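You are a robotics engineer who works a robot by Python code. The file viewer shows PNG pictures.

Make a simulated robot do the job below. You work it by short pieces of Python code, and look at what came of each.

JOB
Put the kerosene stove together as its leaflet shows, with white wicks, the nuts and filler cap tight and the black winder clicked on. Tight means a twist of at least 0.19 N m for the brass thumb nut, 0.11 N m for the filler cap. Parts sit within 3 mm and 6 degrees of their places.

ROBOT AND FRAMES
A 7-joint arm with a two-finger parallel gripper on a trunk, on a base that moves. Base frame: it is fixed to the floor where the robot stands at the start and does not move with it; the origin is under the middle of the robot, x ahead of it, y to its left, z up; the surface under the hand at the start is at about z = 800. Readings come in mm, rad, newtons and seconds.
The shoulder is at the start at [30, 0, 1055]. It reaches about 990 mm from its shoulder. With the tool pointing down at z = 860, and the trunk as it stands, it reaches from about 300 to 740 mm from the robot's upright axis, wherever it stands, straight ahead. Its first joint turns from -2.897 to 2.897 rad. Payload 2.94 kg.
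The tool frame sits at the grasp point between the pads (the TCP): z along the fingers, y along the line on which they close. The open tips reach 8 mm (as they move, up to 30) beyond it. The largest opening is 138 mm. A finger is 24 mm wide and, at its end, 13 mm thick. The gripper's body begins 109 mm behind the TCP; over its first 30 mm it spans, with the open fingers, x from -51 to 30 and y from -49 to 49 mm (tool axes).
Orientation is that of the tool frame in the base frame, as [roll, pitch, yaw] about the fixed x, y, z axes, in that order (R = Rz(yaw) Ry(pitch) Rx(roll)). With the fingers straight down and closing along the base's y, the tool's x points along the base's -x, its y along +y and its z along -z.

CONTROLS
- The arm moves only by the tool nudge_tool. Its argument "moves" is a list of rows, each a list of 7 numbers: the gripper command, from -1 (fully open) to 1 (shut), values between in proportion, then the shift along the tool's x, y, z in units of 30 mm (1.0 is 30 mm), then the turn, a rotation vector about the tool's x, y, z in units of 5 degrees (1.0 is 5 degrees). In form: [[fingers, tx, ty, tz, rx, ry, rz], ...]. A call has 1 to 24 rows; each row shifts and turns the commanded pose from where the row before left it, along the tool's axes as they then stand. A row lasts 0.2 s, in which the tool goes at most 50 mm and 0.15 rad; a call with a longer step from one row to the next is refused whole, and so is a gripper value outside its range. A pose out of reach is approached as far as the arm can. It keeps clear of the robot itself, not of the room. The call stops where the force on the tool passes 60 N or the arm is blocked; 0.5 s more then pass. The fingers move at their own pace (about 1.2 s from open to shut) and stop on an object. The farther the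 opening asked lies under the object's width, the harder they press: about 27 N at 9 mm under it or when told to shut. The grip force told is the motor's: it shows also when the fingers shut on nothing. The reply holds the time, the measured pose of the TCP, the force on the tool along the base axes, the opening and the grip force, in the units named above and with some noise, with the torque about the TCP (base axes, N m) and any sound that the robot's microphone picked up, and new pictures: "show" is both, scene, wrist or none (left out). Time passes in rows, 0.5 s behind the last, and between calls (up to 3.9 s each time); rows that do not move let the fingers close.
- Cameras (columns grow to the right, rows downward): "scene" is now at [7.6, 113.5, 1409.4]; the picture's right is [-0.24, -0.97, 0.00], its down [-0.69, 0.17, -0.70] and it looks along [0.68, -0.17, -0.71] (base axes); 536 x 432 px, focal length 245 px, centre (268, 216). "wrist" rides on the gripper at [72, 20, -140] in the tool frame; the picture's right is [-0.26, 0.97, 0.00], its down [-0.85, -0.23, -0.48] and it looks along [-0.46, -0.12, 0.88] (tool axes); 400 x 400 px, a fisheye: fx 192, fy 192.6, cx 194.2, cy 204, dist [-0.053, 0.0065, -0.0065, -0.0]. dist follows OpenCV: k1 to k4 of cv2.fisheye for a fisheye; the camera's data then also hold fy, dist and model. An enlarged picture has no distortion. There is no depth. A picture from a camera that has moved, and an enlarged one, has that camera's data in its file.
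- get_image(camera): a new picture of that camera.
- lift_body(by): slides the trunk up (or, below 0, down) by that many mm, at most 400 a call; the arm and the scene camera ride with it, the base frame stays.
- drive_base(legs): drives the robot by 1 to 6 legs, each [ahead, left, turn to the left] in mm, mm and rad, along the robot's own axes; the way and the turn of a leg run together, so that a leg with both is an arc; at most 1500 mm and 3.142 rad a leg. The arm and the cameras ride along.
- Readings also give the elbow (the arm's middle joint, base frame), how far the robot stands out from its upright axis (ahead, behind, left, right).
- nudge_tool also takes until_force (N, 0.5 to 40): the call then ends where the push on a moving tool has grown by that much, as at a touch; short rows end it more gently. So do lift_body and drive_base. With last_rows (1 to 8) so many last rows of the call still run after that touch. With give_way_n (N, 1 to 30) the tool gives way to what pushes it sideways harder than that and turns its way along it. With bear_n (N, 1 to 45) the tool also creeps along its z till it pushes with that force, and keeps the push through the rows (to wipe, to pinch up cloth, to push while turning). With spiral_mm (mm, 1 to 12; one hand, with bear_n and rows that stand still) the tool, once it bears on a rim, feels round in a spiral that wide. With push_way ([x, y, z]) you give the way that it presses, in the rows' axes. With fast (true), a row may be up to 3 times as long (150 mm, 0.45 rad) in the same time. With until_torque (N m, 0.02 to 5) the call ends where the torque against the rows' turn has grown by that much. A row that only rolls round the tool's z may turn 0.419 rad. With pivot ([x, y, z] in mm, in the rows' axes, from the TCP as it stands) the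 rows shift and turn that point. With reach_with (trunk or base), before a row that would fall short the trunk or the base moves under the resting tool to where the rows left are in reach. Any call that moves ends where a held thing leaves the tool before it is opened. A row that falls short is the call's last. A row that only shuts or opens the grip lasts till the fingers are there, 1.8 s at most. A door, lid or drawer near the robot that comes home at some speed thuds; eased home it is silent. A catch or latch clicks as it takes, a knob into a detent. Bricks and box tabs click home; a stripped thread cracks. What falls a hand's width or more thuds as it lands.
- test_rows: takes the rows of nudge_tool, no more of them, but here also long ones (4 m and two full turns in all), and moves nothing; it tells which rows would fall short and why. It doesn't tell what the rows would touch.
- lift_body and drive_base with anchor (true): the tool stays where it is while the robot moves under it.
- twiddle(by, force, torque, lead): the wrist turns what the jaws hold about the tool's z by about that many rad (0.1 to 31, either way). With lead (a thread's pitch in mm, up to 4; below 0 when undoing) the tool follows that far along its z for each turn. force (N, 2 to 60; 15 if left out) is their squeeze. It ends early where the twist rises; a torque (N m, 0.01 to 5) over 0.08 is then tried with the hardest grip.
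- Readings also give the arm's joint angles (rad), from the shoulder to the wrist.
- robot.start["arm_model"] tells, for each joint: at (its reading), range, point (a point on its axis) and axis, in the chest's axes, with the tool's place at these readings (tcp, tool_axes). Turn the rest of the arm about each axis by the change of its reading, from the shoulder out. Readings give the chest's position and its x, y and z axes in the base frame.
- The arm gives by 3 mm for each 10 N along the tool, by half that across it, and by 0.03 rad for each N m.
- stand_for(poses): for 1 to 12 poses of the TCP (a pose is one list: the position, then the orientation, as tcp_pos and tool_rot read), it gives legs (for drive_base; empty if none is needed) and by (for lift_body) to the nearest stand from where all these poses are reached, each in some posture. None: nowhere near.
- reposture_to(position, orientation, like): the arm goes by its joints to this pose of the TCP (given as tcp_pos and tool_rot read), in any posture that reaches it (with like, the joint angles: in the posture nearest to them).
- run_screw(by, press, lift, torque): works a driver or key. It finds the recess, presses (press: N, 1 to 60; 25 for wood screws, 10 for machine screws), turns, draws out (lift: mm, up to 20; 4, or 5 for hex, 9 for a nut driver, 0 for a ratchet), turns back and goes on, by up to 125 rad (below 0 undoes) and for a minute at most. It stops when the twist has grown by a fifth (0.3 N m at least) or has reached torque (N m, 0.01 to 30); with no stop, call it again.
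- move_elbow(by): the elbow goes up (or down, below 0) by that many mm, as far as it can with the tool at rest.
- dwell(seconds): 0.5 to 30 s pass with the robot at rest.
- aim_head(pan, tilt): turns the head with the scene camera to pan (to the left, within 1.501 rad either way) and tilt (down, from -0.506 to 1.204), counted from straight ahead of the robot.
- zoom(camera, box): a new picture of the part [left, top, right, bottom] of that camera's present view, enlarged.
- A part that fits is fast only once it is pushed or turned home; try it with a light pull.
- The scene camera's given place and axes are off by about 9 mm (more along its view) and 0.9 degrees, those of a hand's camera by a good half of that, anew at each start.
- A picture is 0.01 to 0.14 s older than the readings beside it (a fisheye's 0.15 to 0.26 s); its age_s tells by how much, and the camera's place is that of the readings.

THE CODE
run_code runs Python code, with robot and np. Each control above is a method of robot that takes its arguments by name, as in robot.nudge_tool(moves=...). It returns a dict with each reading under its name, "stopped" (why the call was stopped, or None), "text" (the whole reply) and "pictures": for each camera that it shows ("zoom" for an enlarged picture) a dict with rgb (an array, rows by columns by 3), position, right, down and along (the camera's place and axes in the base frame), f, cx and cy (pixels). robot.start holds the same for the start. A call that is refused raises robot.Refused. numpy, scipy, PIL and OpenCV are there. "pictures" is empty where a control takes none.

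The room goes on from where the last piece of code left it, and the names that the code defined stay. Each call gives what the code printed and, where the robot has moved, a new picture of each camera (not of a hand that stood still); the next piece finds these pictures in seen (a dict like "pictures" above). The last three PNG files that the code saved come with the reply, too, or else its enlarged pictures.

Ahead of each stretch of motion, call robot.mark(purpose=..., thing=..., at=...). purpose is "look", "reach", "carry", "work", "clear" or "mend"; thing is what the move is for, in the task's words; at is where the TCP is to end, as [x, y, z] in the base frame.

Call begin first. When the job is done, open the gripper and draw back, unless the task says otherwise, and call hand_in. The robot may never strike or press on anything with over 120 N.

Request:
begin()

```text
The code runs in /workdir/runs/start0.
clock: 0.0
tcp_pos: [394.0, -77.9, 1159.9]
tool_rot: [-3.141, 0.001, 3.141]
ft_force: [-0.3, -1.0, 0.2]
torque: [0.02, 0.01, -0.02]
grip_width: 138.0
grasp_force: 0.0
joint angles: [0.279, -0.035, 0.066, 1.653, 0.002, 1.522, -0.213]
elbow: [52.8, -5.1, 1416.2]
trunk travel left (down, up): [-275.0, 179.0]
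robot x, y, heading: [1.7, -3.1, -0.002]
stands out: [446.0, 283.0, 283.0, 283.0]
chest position: [1.6, 0.2, 1054.0]
chest axes: [[1.0, 0.0, 0.0], [0.0, 1.0, 0.0], [0.0, 0.0, 1.0]]
head pan, tilt: [-0.241, 0.789]
at 0 s; pictures: scene, wrist
```

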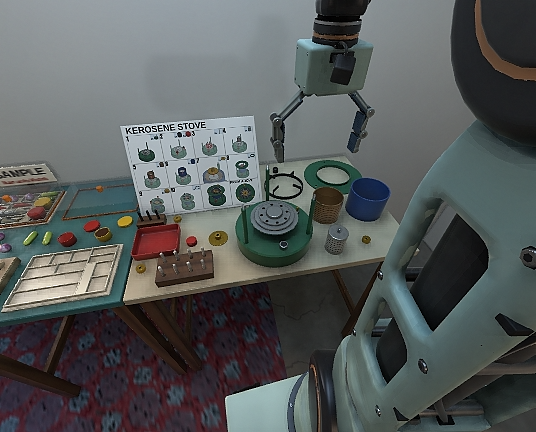

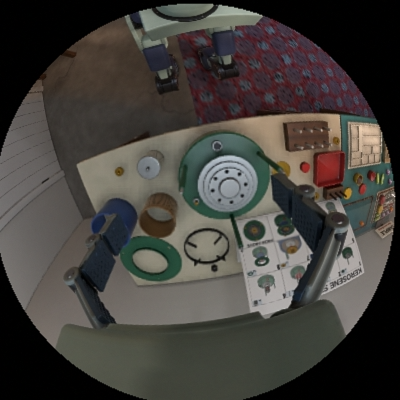

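```python
from PIL import Image
def save(p,n):
    Image.fromarray(p['rgb']).save(n)
r=robot.zoom(camera='scene',box=[115,110,265,222])
p=r['pictures']['zoom']; print(p['rgb'].shape,{k:v for k,v in p.items() if k!='rgb'})
save(p,'a.png')
print(robot.start.keys())
print(robot.start['arm_model'])
```

```text
(432, 536, 3) {'position': array([   7.6,  113.5, 1409.4]), 'right': array([-0.2383, -0.9712,  0.    ]), 'down': array([-0.6895,  0.1692, -0.7043]), 'along': array([ 0.684 , -0.1678, -0.7099]), 'f': 874.9, 'cx': 546.7, 'cy': 394.7, 'age_s': 0.025}
dict_keys(['stopped', 'text', 'clock', 'tcp_pos', 'tool_rot', 'ft_force', 'torque', 'grip_width', 'grasp_force', 'joint angles', 'elbow', 'trunk travel left (down, up)', 'robot x, y, heading', 'stands out', 'chest position', 'chest axes', 'head pan, tilt', 'pictures', 'arm_model'])
{'at': [0.2789, -0.03421, 0.06667, 1.65352, 0.00209, 1.52228, -0.21241], 'range': [[-2.86234, 2.86234], [-1.46608, 2.05949], [-2.56563, 2.56563], [0.03491, 2.56563], [-2.86234, 2.86234], [-2.00713, 2.00713], [-3.00197, 3.00197]], 'point': [[30.0, 0.0, -140.0], [30.0, 0.0, 0.0], [26.5, 1.0, 107.9], [51.6, -3.8, 361.0], [162.6, -27.7, 389.7], [395.0, -77.8, 378.1], [395.0, -77.8, 308.1]], 'axis': [[0.0, 0.0, -1.0], [0.2753, 0.9614, 0.0], [-0.0328, 0.0094, 0.9994], [0.2108, 0.9775, -0.0023], [0.9764, -0.2106, -0.0485], [0.2109, 0.9775, -0.0001], [-0.0001, -0.0001, -1.0]], 'slides': [False, False, False, False, False, False, False], 'tcp': [394.9, -77.8, 106.1], 'tool_axes': [[-1.0, 0.0, 0.0001], [0.0, 1.0, -0.0001], [-0.0001, -0.0001, -1.0]]}
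at 0 s; pictures: a.png
```

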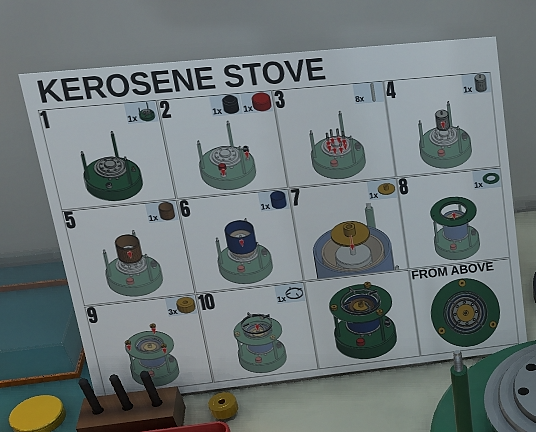

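```python
import cv2
def zoom(cam,box,n=None,s=1):
    r=robot.zoom(camera=cam,box=box)
    p=r['pictures']['zoom']
    if n:
        im=p['rgb']
        if s!=1: im=cv2.resize(im,None,fx=s,fy=s,interpolation=cv2.INTER_CUBIC)
        Image.fromarray(im).save(n)
    return p
zoom('scene',[120,125,195,185],'a.png',2)
zoom('scene',[185,120,260,180],'b.png',2)
zoom('scene',[125,160,200,220],'c.png',2)
```

```text
at 0 s; pictures: a.png, b.png, c.png
```

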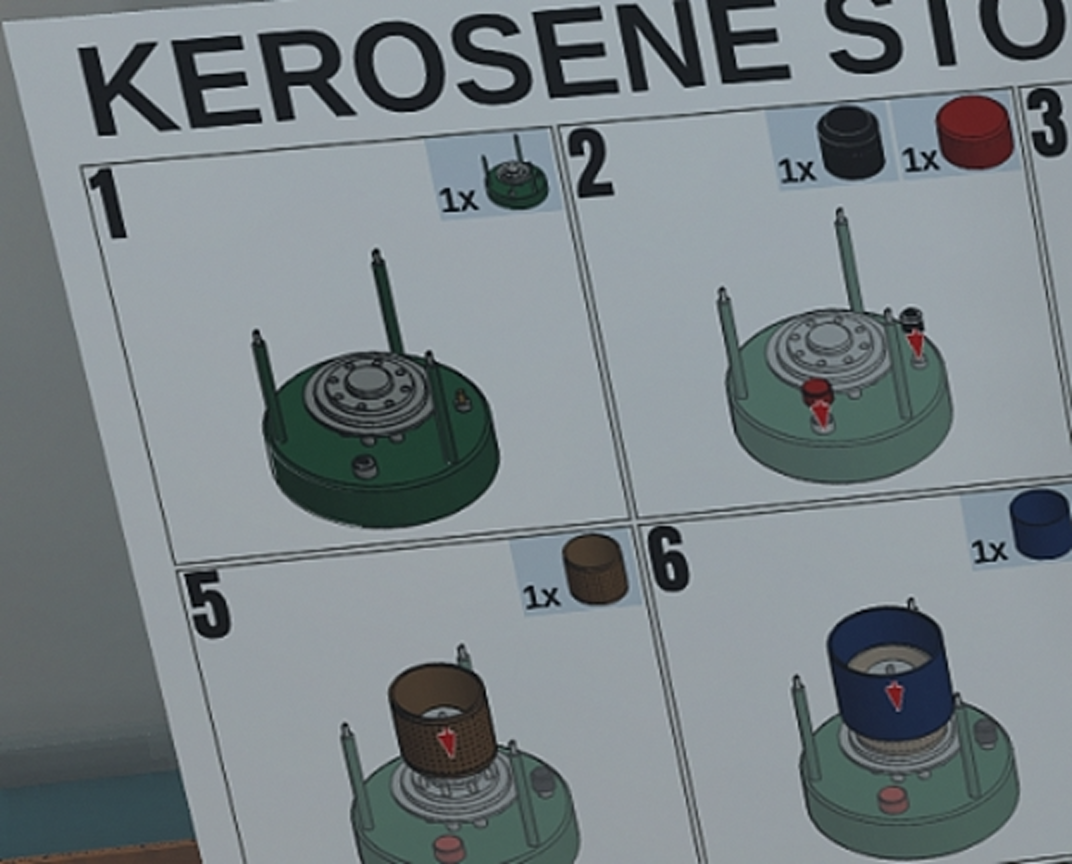

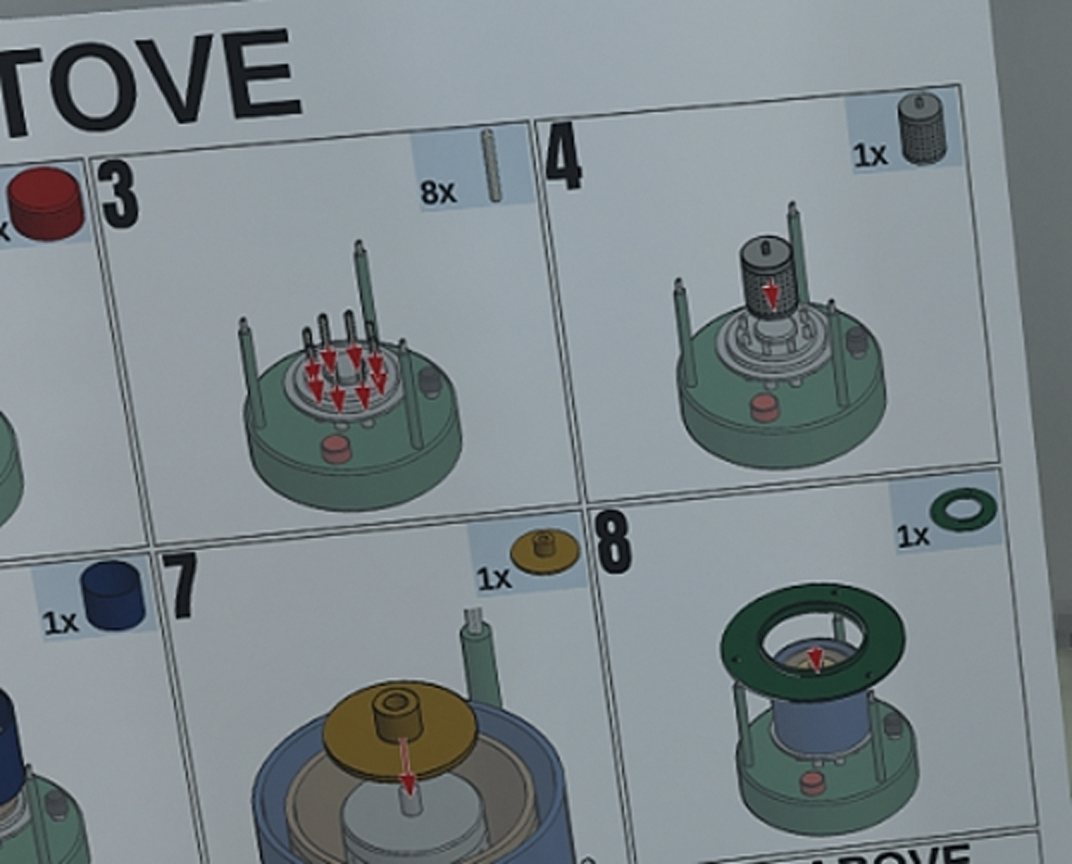

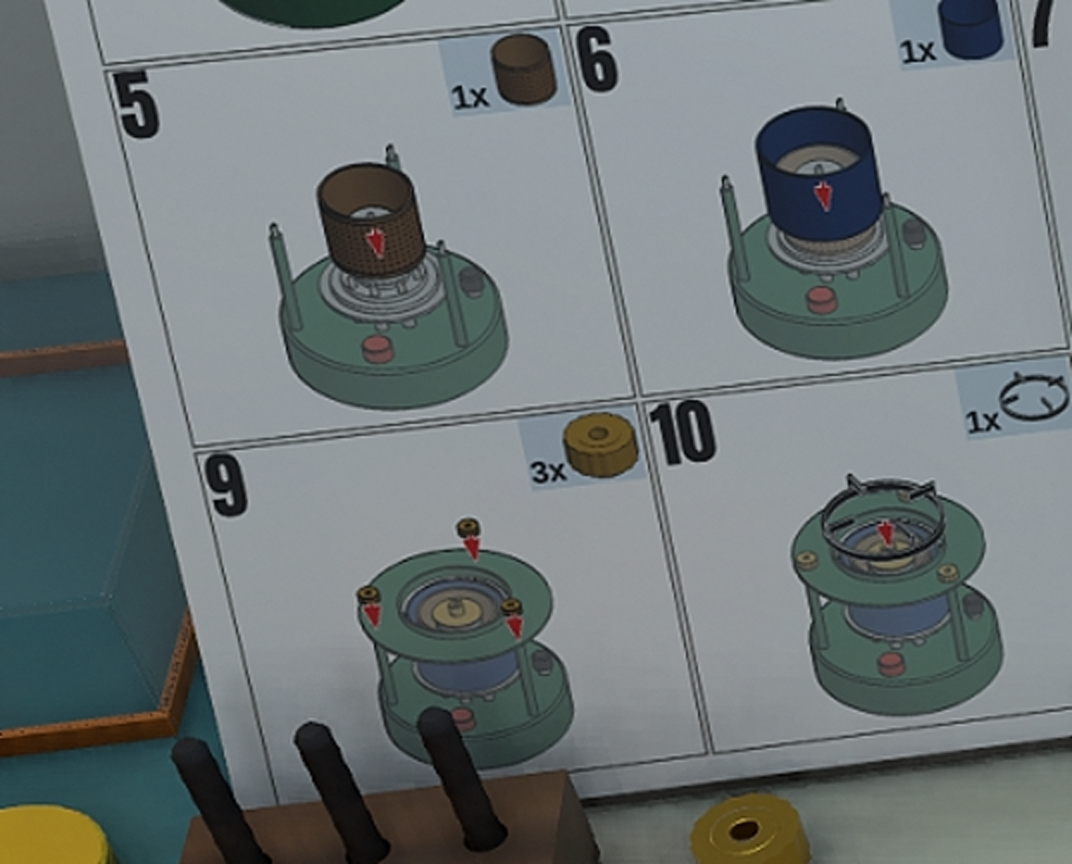

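```python
zoom('scene',[188,155,263,215],'a.png',2)
zoom('scene',[125,205,235,295],'b.png',2)
zoom('scene',[230,155,400,275],'c.png',2)
```

```text
at 0 s; pictures: a.png, b.png, c.png
```

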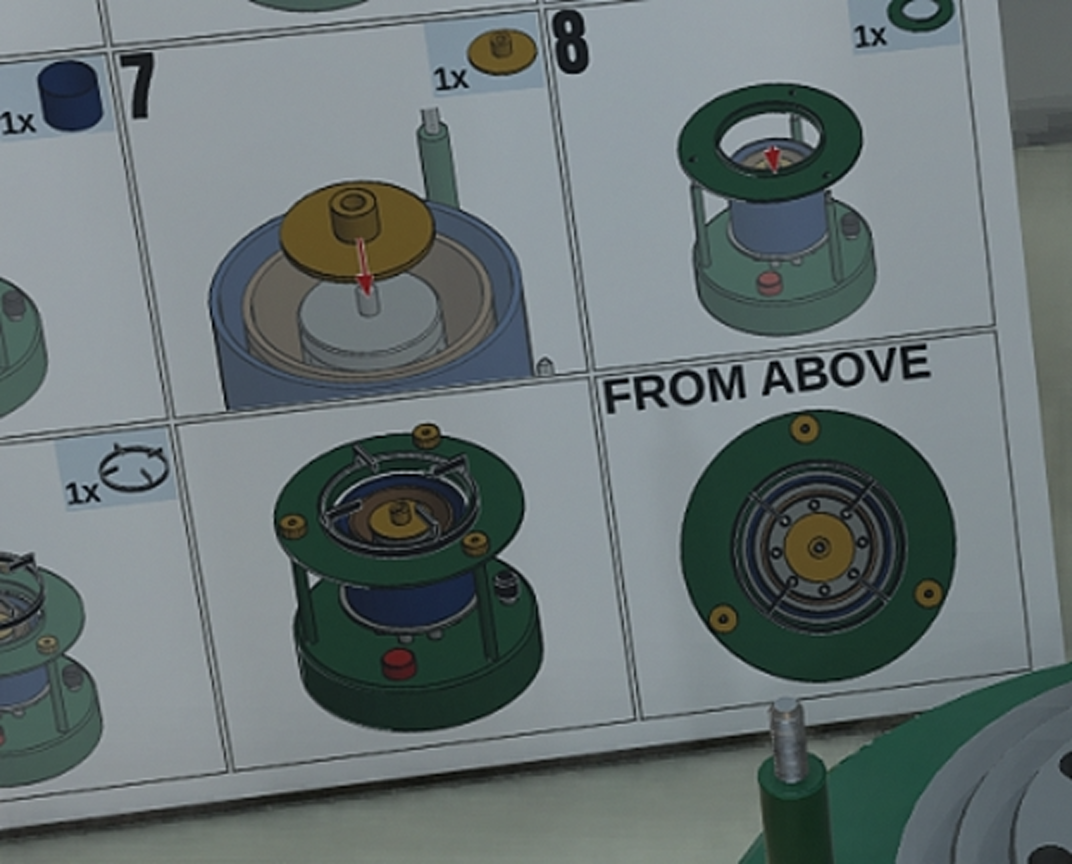

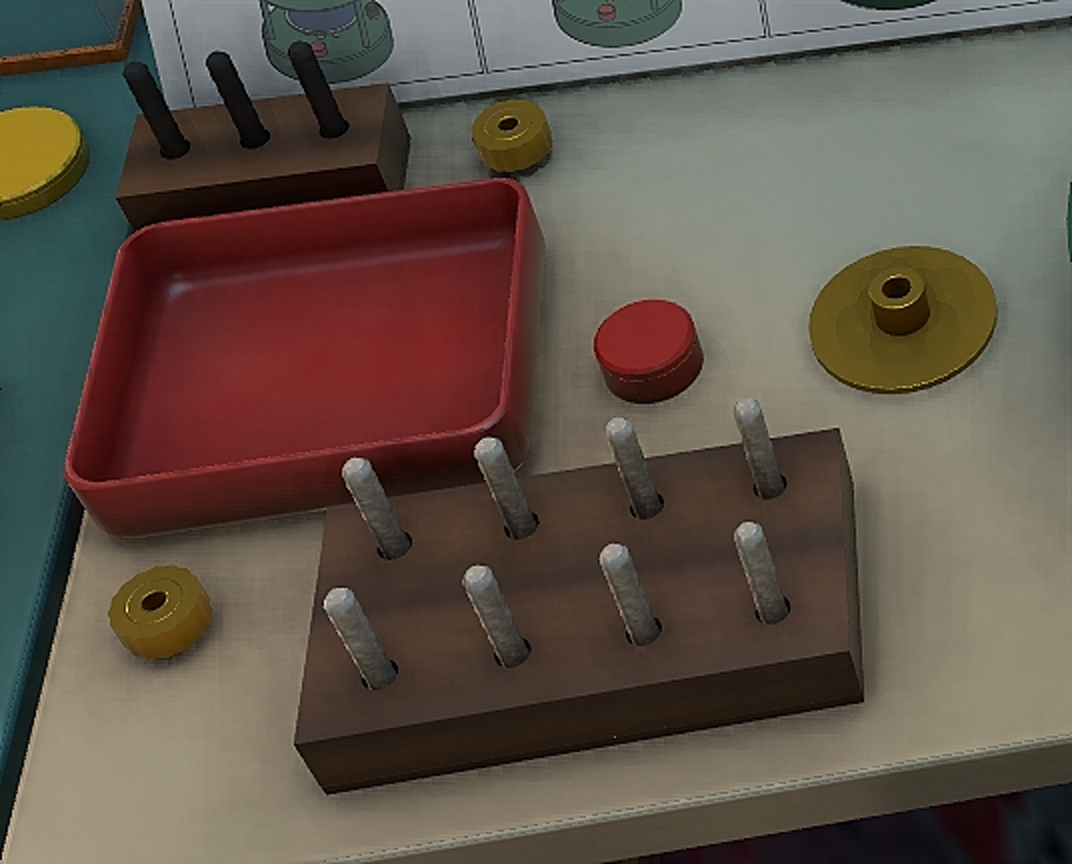

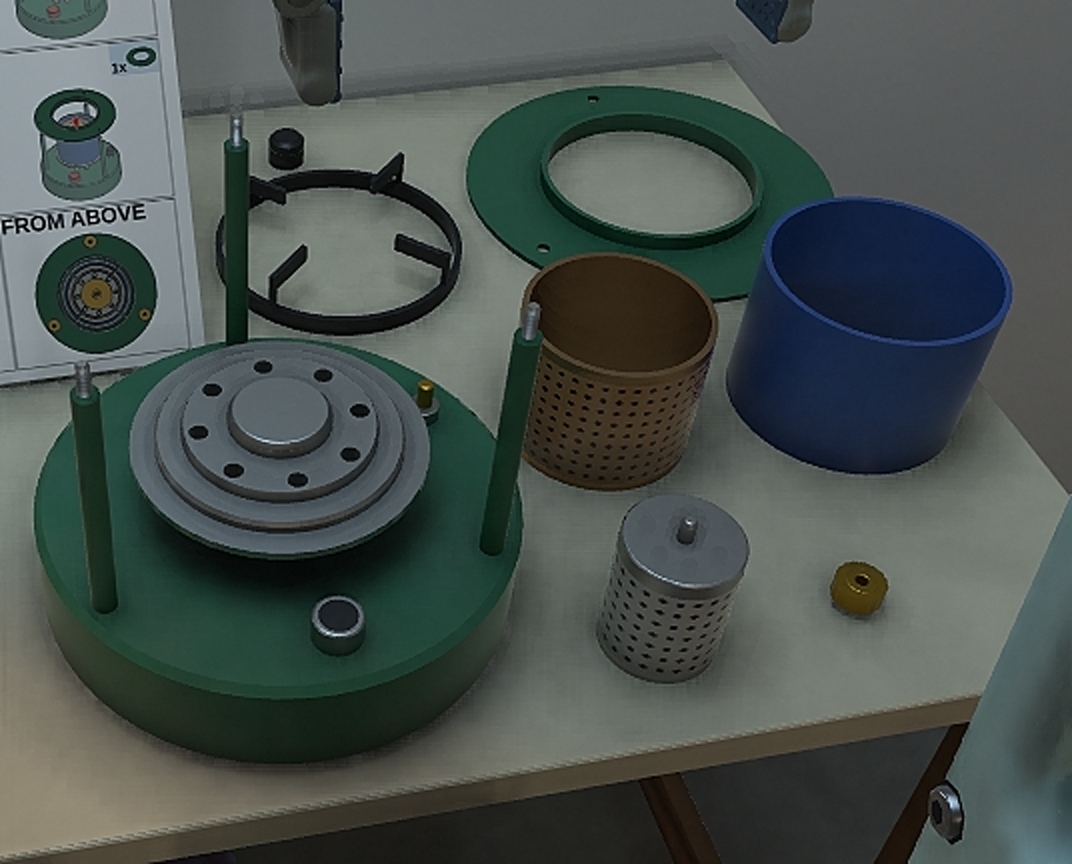

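```python
W0=zoom('wrist',[165,120,285,240],'a.png',2); print({k:v for k,v in W0.items() if k!='rgb'},W0['rgb'].shape)
W1=zoom('wrist',[85,140,245,300],'b.png',2); print({k:v for k,v in W1.items() if k!='rgb'})
W2=zoom('wrist',[260,110,360,210],'c.png',2); print({k:v for k,v in W2.items() if k!='rgb'})
print({k:v for k,v in robot.start['pictures']['wrist'].items() if k!='rgb'})
```

```text
{'position': array([ 322.7,  -58.3, 1302.4]), 'right': array([2.607e-01, 9.654e-01, 3.000e-04]), 'down': array([ 0.8488, -0.2294,  0.4764]), 'along': array([ 0.46  , -0.124 , -0.8792]), 'f': 544.6, 'cx': 90.3, 'cy': 285.8, 'age_s': 0.199} (400, 400, 3)
{'position': array([ 322.7,  -58.3, 1302.4]), 'right': array([2.607e-01, 9.654e-01, 3.000e-04]), 'down': array([ 0.8488, -0.2294,  0.4764]), 'along': array([ 0.46  , -0.124 , -0.8792]), 'f': 378.8, 'cx': 283.6, 'cy': 152.6, 'age_s': 0.199}
{'position': array([ 322.7,  -58.3, 1302.4]), 'right': array([2.607e-01, 9.654e-01, 3.000e-04]), 'down': array([ 0.8488, -0.2294,  0.4764]), 'along': array([ 0.46  , -0.124 , -0.8792]), 'f': 339.9, 'cx': -122.3, 'cy': 339.6, 'age_s': 0.199}
{'position': array([ 322.7,  -58.3, 1302.4]), 'right': array([2.607e-01, 9.654e-01, 3.000e-04]), 'down': array([ 0.8488, -0.2294,  0.4764]), 'along': array([ 0.46  , -0.124 , -0.8792]), 'f': 192.0, 'cx': 194.2, 'cy': 204.0, 'fy': 192.6, 'dist': array([-0.053 ,  0.0065, -0.0065, -0.    ]), 'model': 'fisheye', 'age_s': 0.199}
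at 0 s; pictures: a.png, b.png, c.png
```

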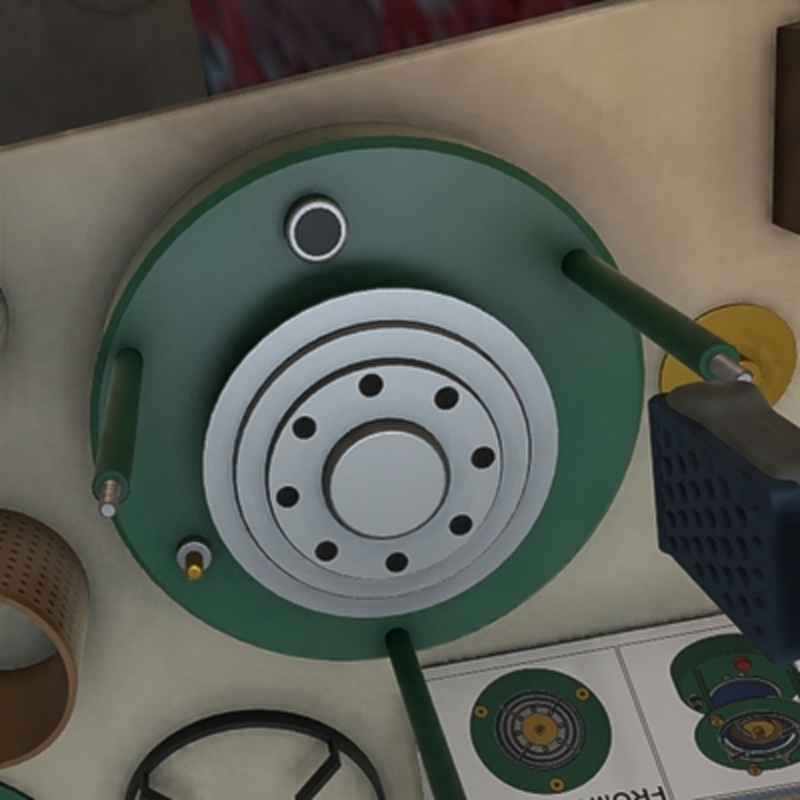

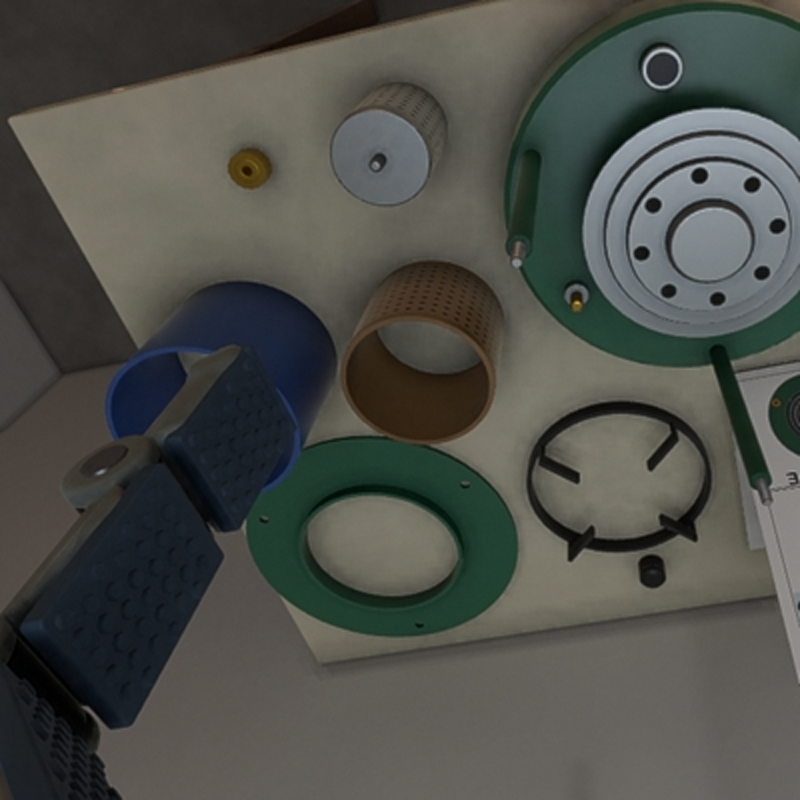

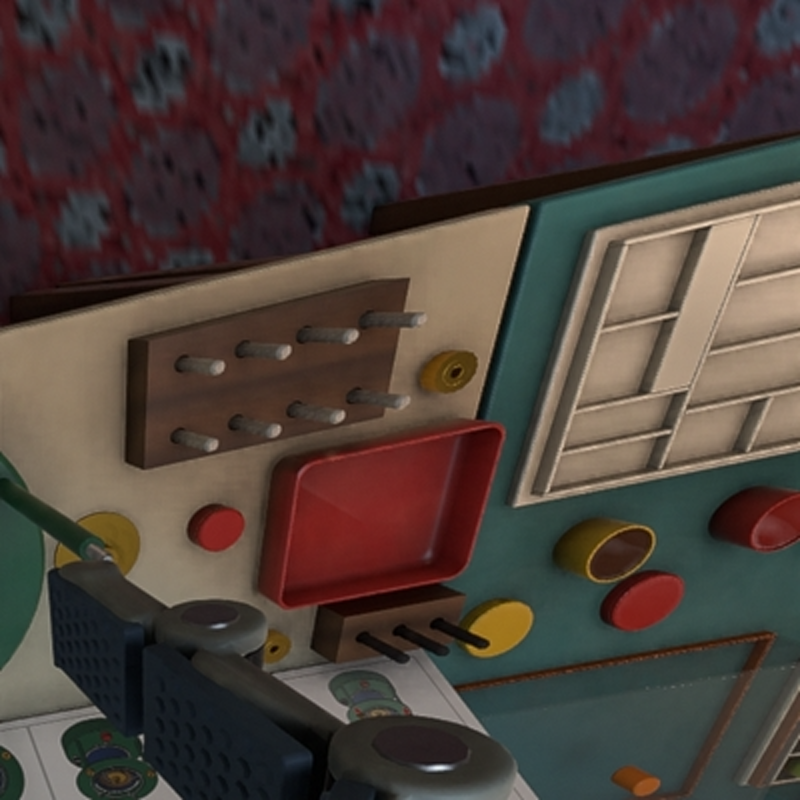

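```python
from scipy.spatial.transform import Rotation as Rot
from scipy.optimize import least_squares
PICS={}
def state():
    r=robot.get_image(camera='wrist')
    return r
r=state(); print(r.keys()); print(r['text'])
def zz(name,cam,box,s=2,n=None):
    r=robot.zoom(camera=cam,box=box)
    p=dict(r['pictures']['zoom']); p['cam']=cam; p['s']=s; p['box']=box
    PICS[name]=p
    im=p['rgb']
    if s!=1: im=cv2.resize(im,None,fx=s,fy=s,interpolation=cv2.INTER_CUBIC)
    Image.fromarray(im).save(n or name+'.png')
    return p
zz('s0a','scene',[232,190,322,262])
zz('s0b','scene',[255,155,345,227])
zz('w0a','wrist',[180,135,265,220])
```

```text
dict_keys(['stopped', 'text', 'taken', 'pictures'])
taken
at 0 s; pictures: s0a.png, s0b.png, w0a.png
```

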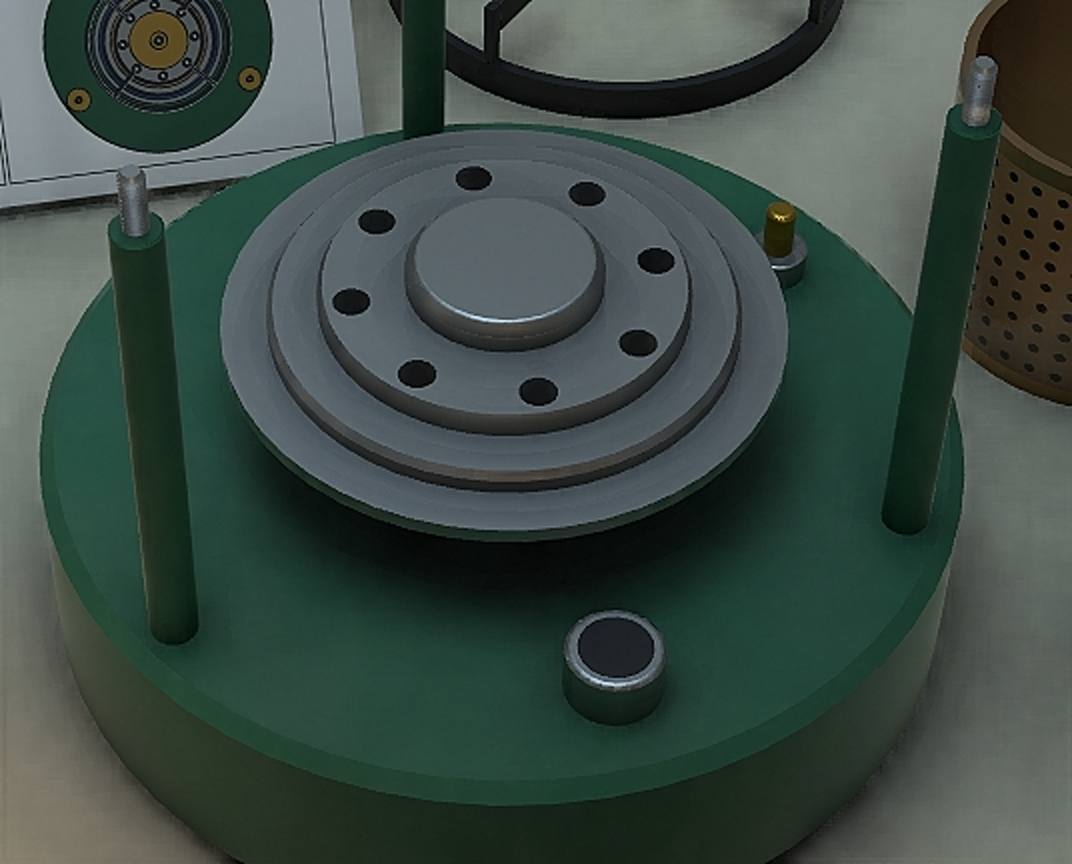

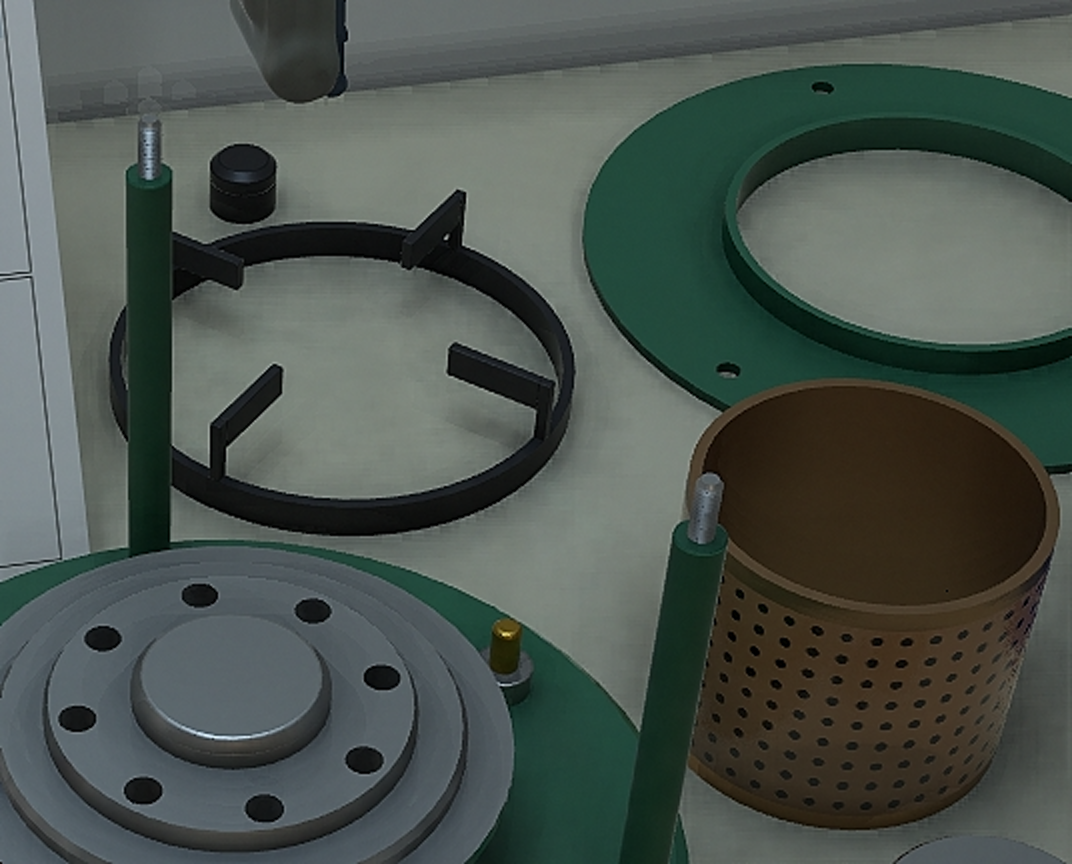

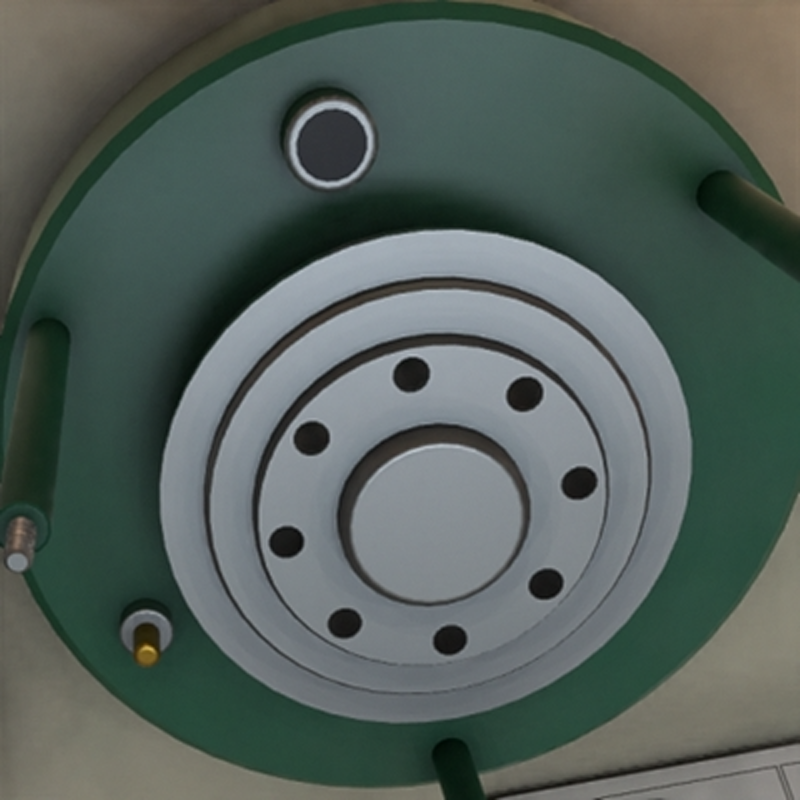

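```python
zz('s0c','scene',[130,222,220,294])
zz('s0d','scene',[300,160,390,232])
zz('s0e','scene',[305,200,395,272])
```

```text
at 0 s; pictures: s0c.png, s0d.png, s0e.png
```

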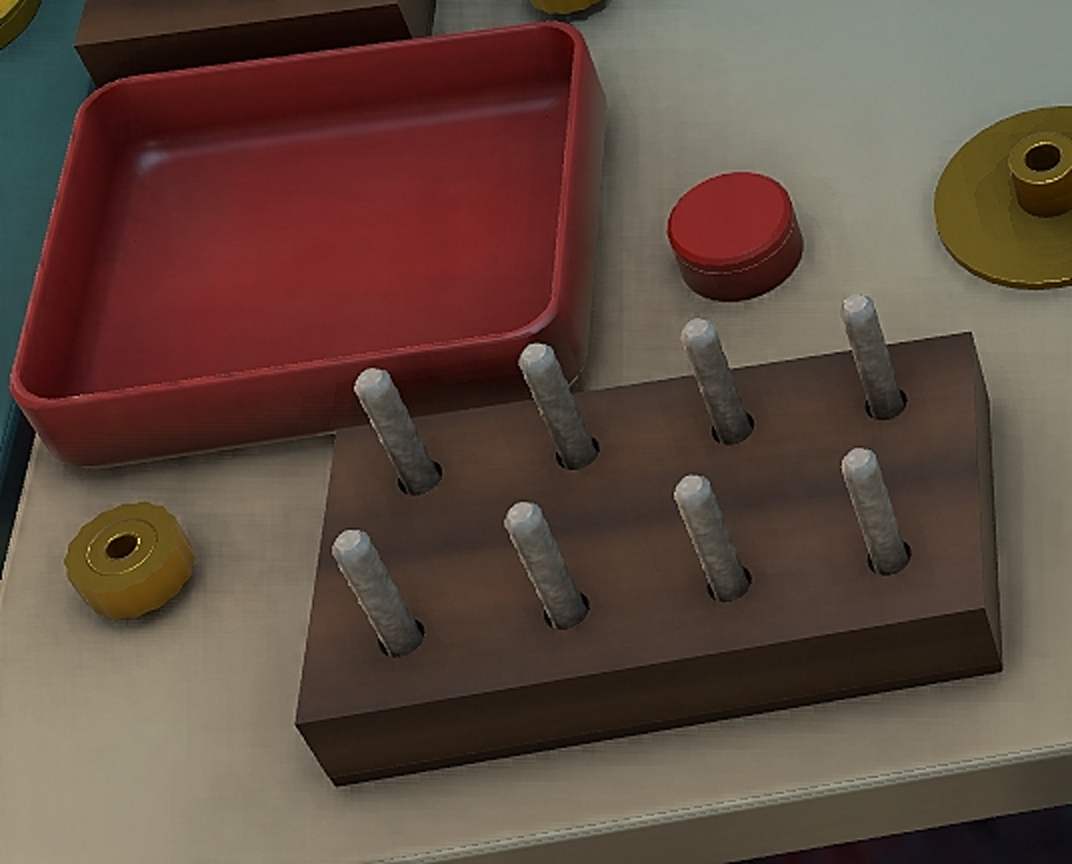

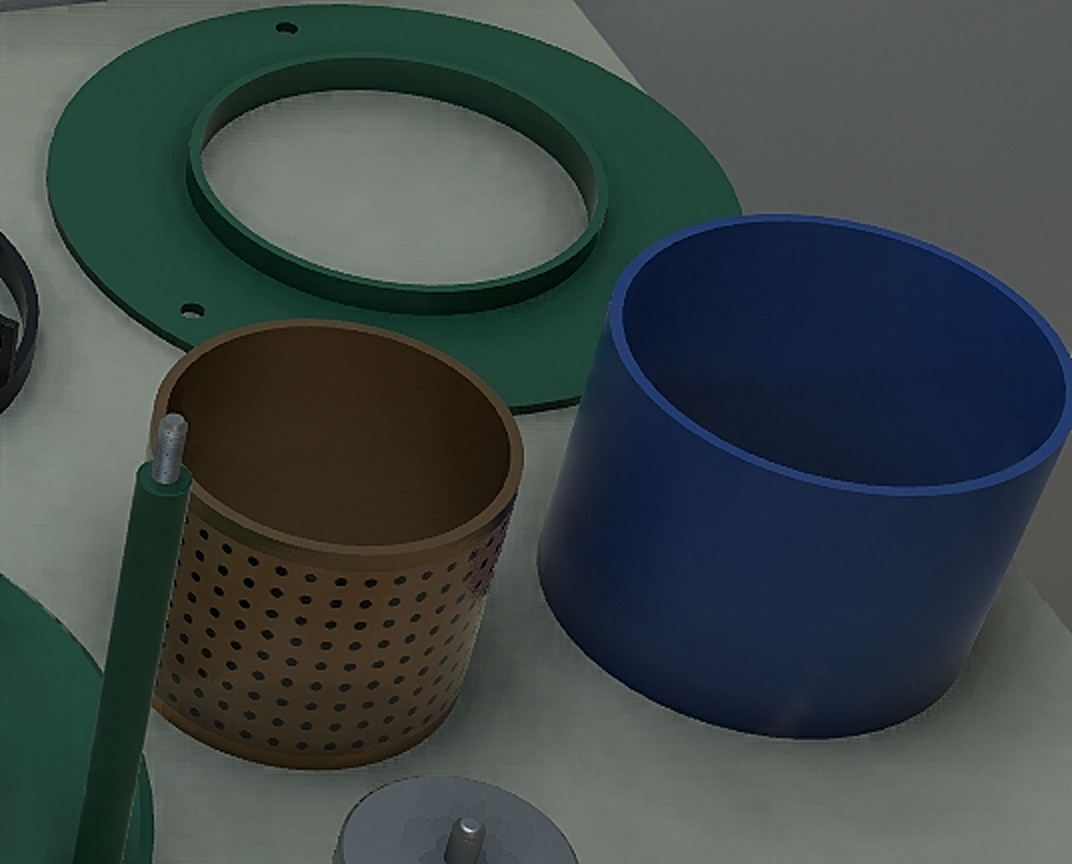

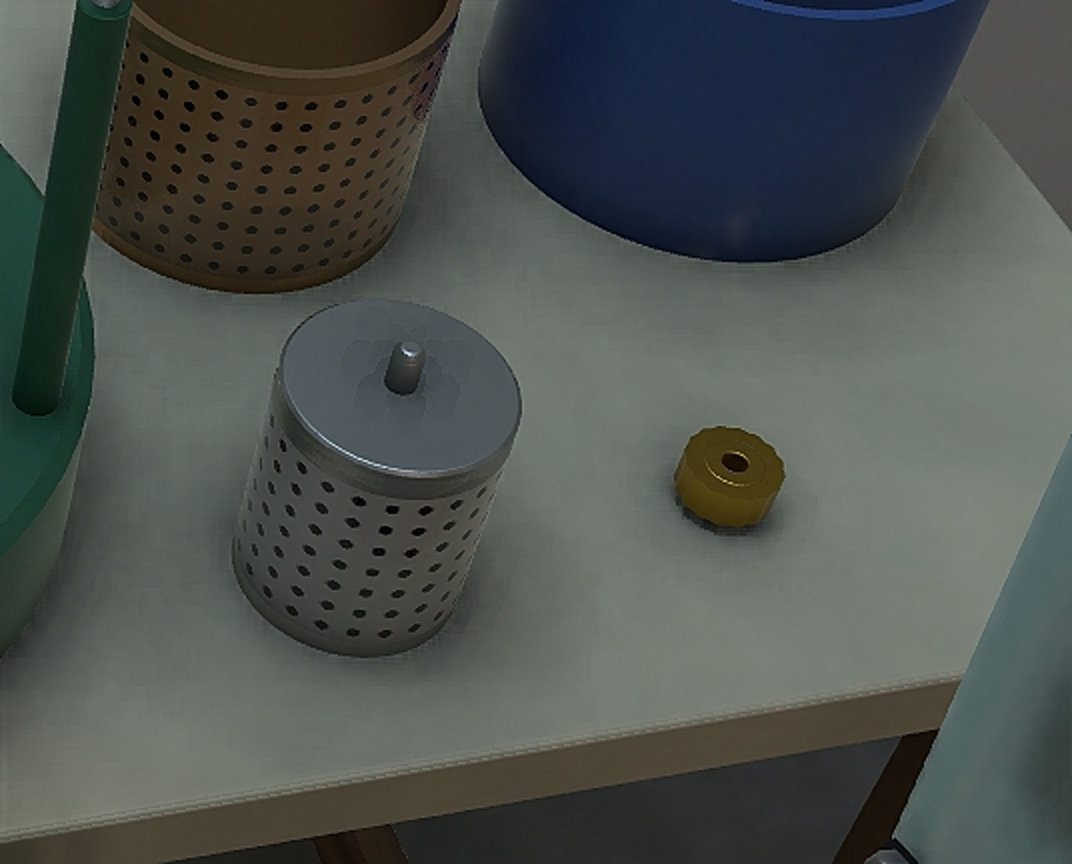

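```python
zz('w0b','wrist',[165,205,245,285])
zz('w0c','wrist',[270,112,345,187])
zz('w0d','wrist',[105,140,205,240])
```

```text
at 0 s; pictures: w0b.png, w0c.png, w0d.png
```

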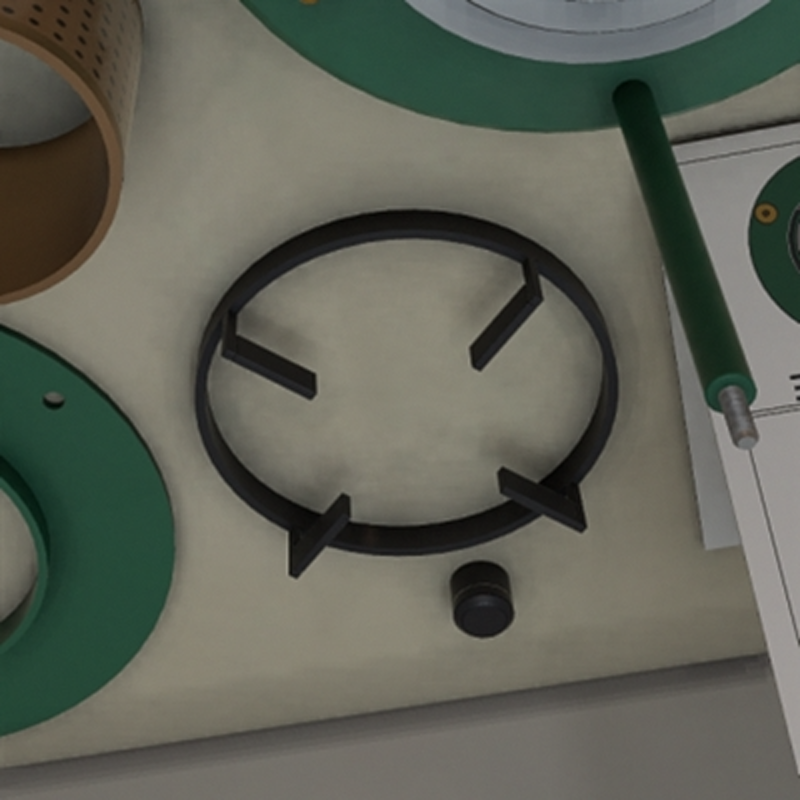

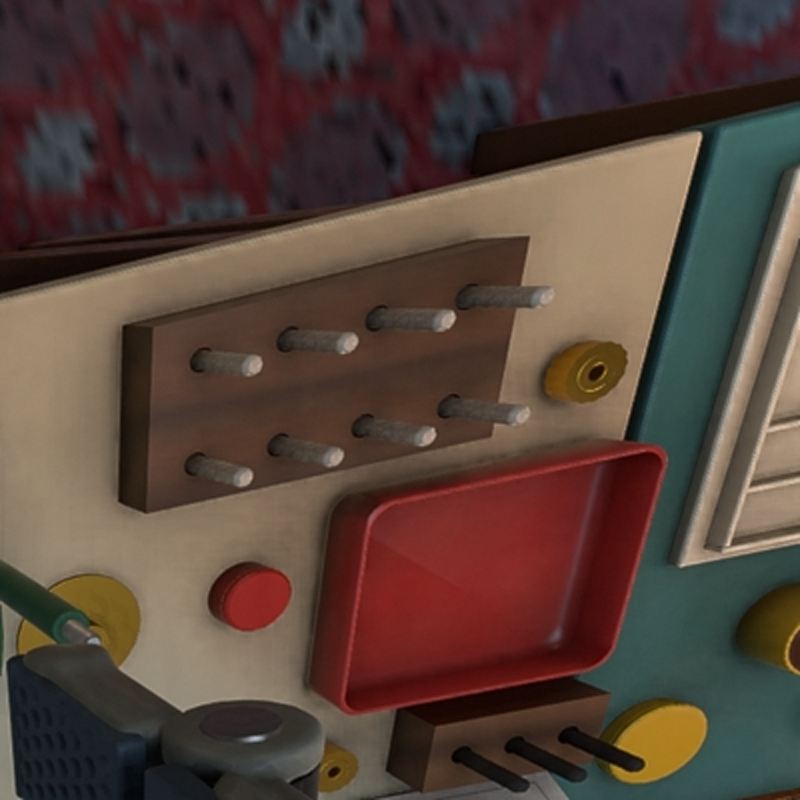

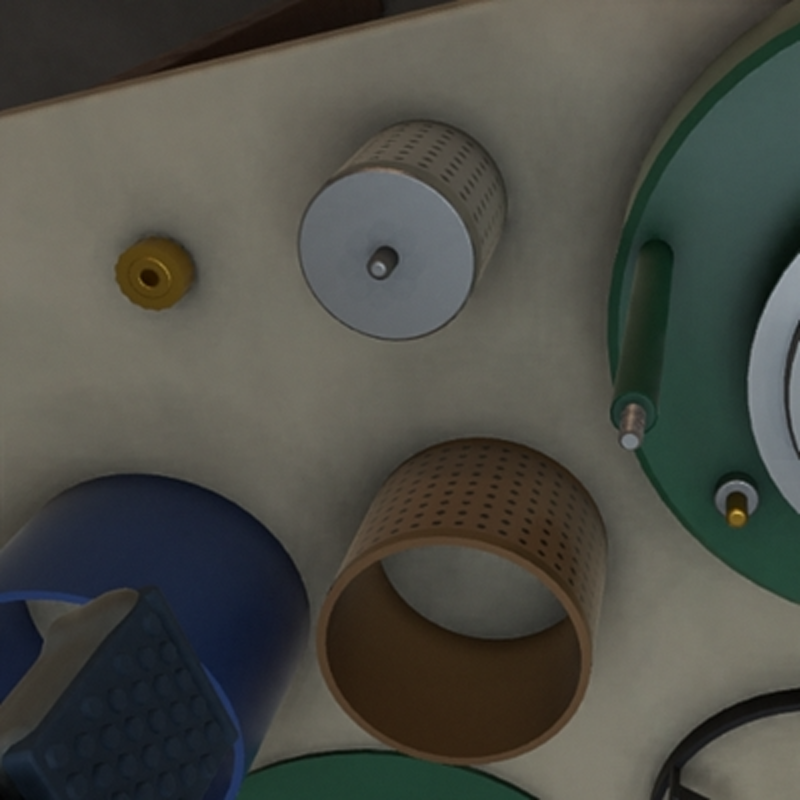

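```python
OBS=[]
def ob(pic,**kw):
    for k,(u,v) in kw.items():
        OBS[:]=[o for o in OBS if not(o[0]==pic and o[1]==k)]
        OBS.append((pic,k,u,v))
CAL={'scene':np.zeros(6),'wrist':np.zeros(6)}
def campose(p,cal=None):
    cal=CAL if cal is None else cal
    R=np.array([p['right'],p['down'],p['along']]).T
    U,_,Vt=np.linalg.svd(R); R=U@Vt
    d=cal[p['cam']]
    return np.array(p['position'])+R@d[:3], R@Rot.from_rotvec(d[3:]).as_matrix()
def ray(pic,u,v,cal=None):
    p=PICS[pic]; c,R=campose(p,cal); s=p['s']
    d=R@np.array([((u+.5)/s-p['cx'])/p['f'],((v+.5)/s-p['cy'])/p['f'],1]); return c,d/np.linalg.norm(d)
def proj(pic,X,cal=None):
    p=PICS[pic]; c,R=campose(p,cal); s=p['s']
    q=(np.asarray(X,float)-c)@R
    return np.stack([(q[...,0]/q[...,2]*p['f']+p['cx'])*s-.5,(q[...,1]/q[...,2]*p['f']+p['cy'])*s-.5],-1)
def atz(pic,u,v,z):
    c,d=ray(pic,u,v); return c+d*(z-c[2])/d[2]
def tri(rays):
    A=np.zeros((3,3));b=np.zeros(3)
    for c,d in rays:
        M=np.eye(3)-np.outer(d,d);A+=M;b+=M@c
    X=np.linalg.solve(A,b)
    return X,[np.linalg.norm(np.cross(X-c,d)) for c,d in rays]
ob('s0a',h0=(538,391),h1=(638,343),h2=(656,261),h3=(587,194),h4=(473,178),h5=(376,221),h6=(351,301),h7=(417,373),neck=(615,648),stem=(781,210),pR=(985,63),pL=(131,172))
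ob('w0a',h0=(412,374),h1=(311,437),h2=(287,541),h3=(345,623),h4=(450,639),h5=(546,584),h6=(579,483),h7=(524,394),neck=(330,144),stem=(147,657),pR=(17,562))
ob('s0b',pF=(150,121),knob=(243,160),rh0=(728,370))
ob('w0b',pF=(746,441),knob=(484,614),rh0=(54,400))
ob('s0c',cap=(731,217),nutL=(123,545),k0=(350,543),k1=(523,515),k2=(692,487),k3=(859,460),k4=(373,380),k5=(537,355),k6=(698,330),k7=(857,305),b0=(296,722),b1=(983,608),b2=(972,333))
ob('w0c',pL=(93,640),cap=(257,597),nutL=(597,372),k0=(545,296),k1=(447,320),k2=(349,342),k3=(254,365),k4=(521,413),k5=(427,435),k6=(334,457),k7=(244,477),b0=(528,237),b1=(153,324),b2=(147,512))
ob('s0e',nutR=(734,461),stud=(409,349))
ob('w0d',nutR=(150,277),stud=(379,268))
np.set_printoptions(precision=2,suppress=True,linewidth=150)
def triall():
    P={}
    for k in dict.fromkeys(o[1] for o in OBS):
        rs=[ray(o[0],o[2],o[3]) for o in OBS if o[1]==k]
        if len(rs)>1:
            X,e=tri(rs);P[k]=X;print(k,X,np.array(e))
    return P
P=triall()
```

```text
h0 [473.22 -25.15 895.16] [3.2 3.2]
h1 [484.18 -53.89 893.56] [3.02 3.02]
h2 [512.32 -66.83 892.48] [3.38 3.38]
h3 [541.   -56.63 892.55] [3.66 3.66]
h4 [552.61 -28.99 894.23] [3.71 3.71]
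h5 [541.82  -0.52 895.27] [3.73 3.73]
h6 [513.93  12.23 896.12] [3.56 3.56]
h7 [485.77   1.96 895.79] [3.28 3.28]
neck [419.36 -31.   859.  ] [2.52 2.52]
stem [ 554.71 -117.45  859.99] [3.38 3.38]
pR [ 456.39 -120.37  992.58] [2.41 2.41]
pL [ 458.57   68.96 1001.57] [3.23 3.23]
pF [620.01 -32.36 997.52] [4.58 4.58]
knob [ 884.16 -130.9   796.37] [5.75 5.75]
rh0 [ 764.33 -280.11  758.36] [3.87 3.87]
cap [546.02 234.13 807.01] [3.73 3.73]
nutL [476.32 378.78 807.72] [3.62 3.62]
k0 [424.8  307.55 859.03] [3.25 3.25]
k1 [423.65 270.97 858.79] [3.55 3.55]
k2 [422.16 234.23 858.41] [3.24 3.24]
k3 [421.14 197.67 857.69] [3.35 3.35]
k4 [468.73 304.88 860.26] [3.4 3.4]
k5 [467.97 268.67 859.29] [3.55 3.55]
k6 [467.6  232.48 857.8 ] [3.55 3.55]
k7 [466.32 195.83 857.46] [3.52 3.52]
b0 [408.54 330.21 818.72] [3.03 3.03]
b1 [401.65 177.56 817.63] [2.87 2.87]
b2 [483.89 174.35 817.37] [4.03 4.03]
nutR [ 428.59 -321.41  788.06] [1.1 1.1]
stud [ 429.9  -207.58  863.55] [1.65 1.65]
at 0 s; pictures: none, as the robot has not moved
```

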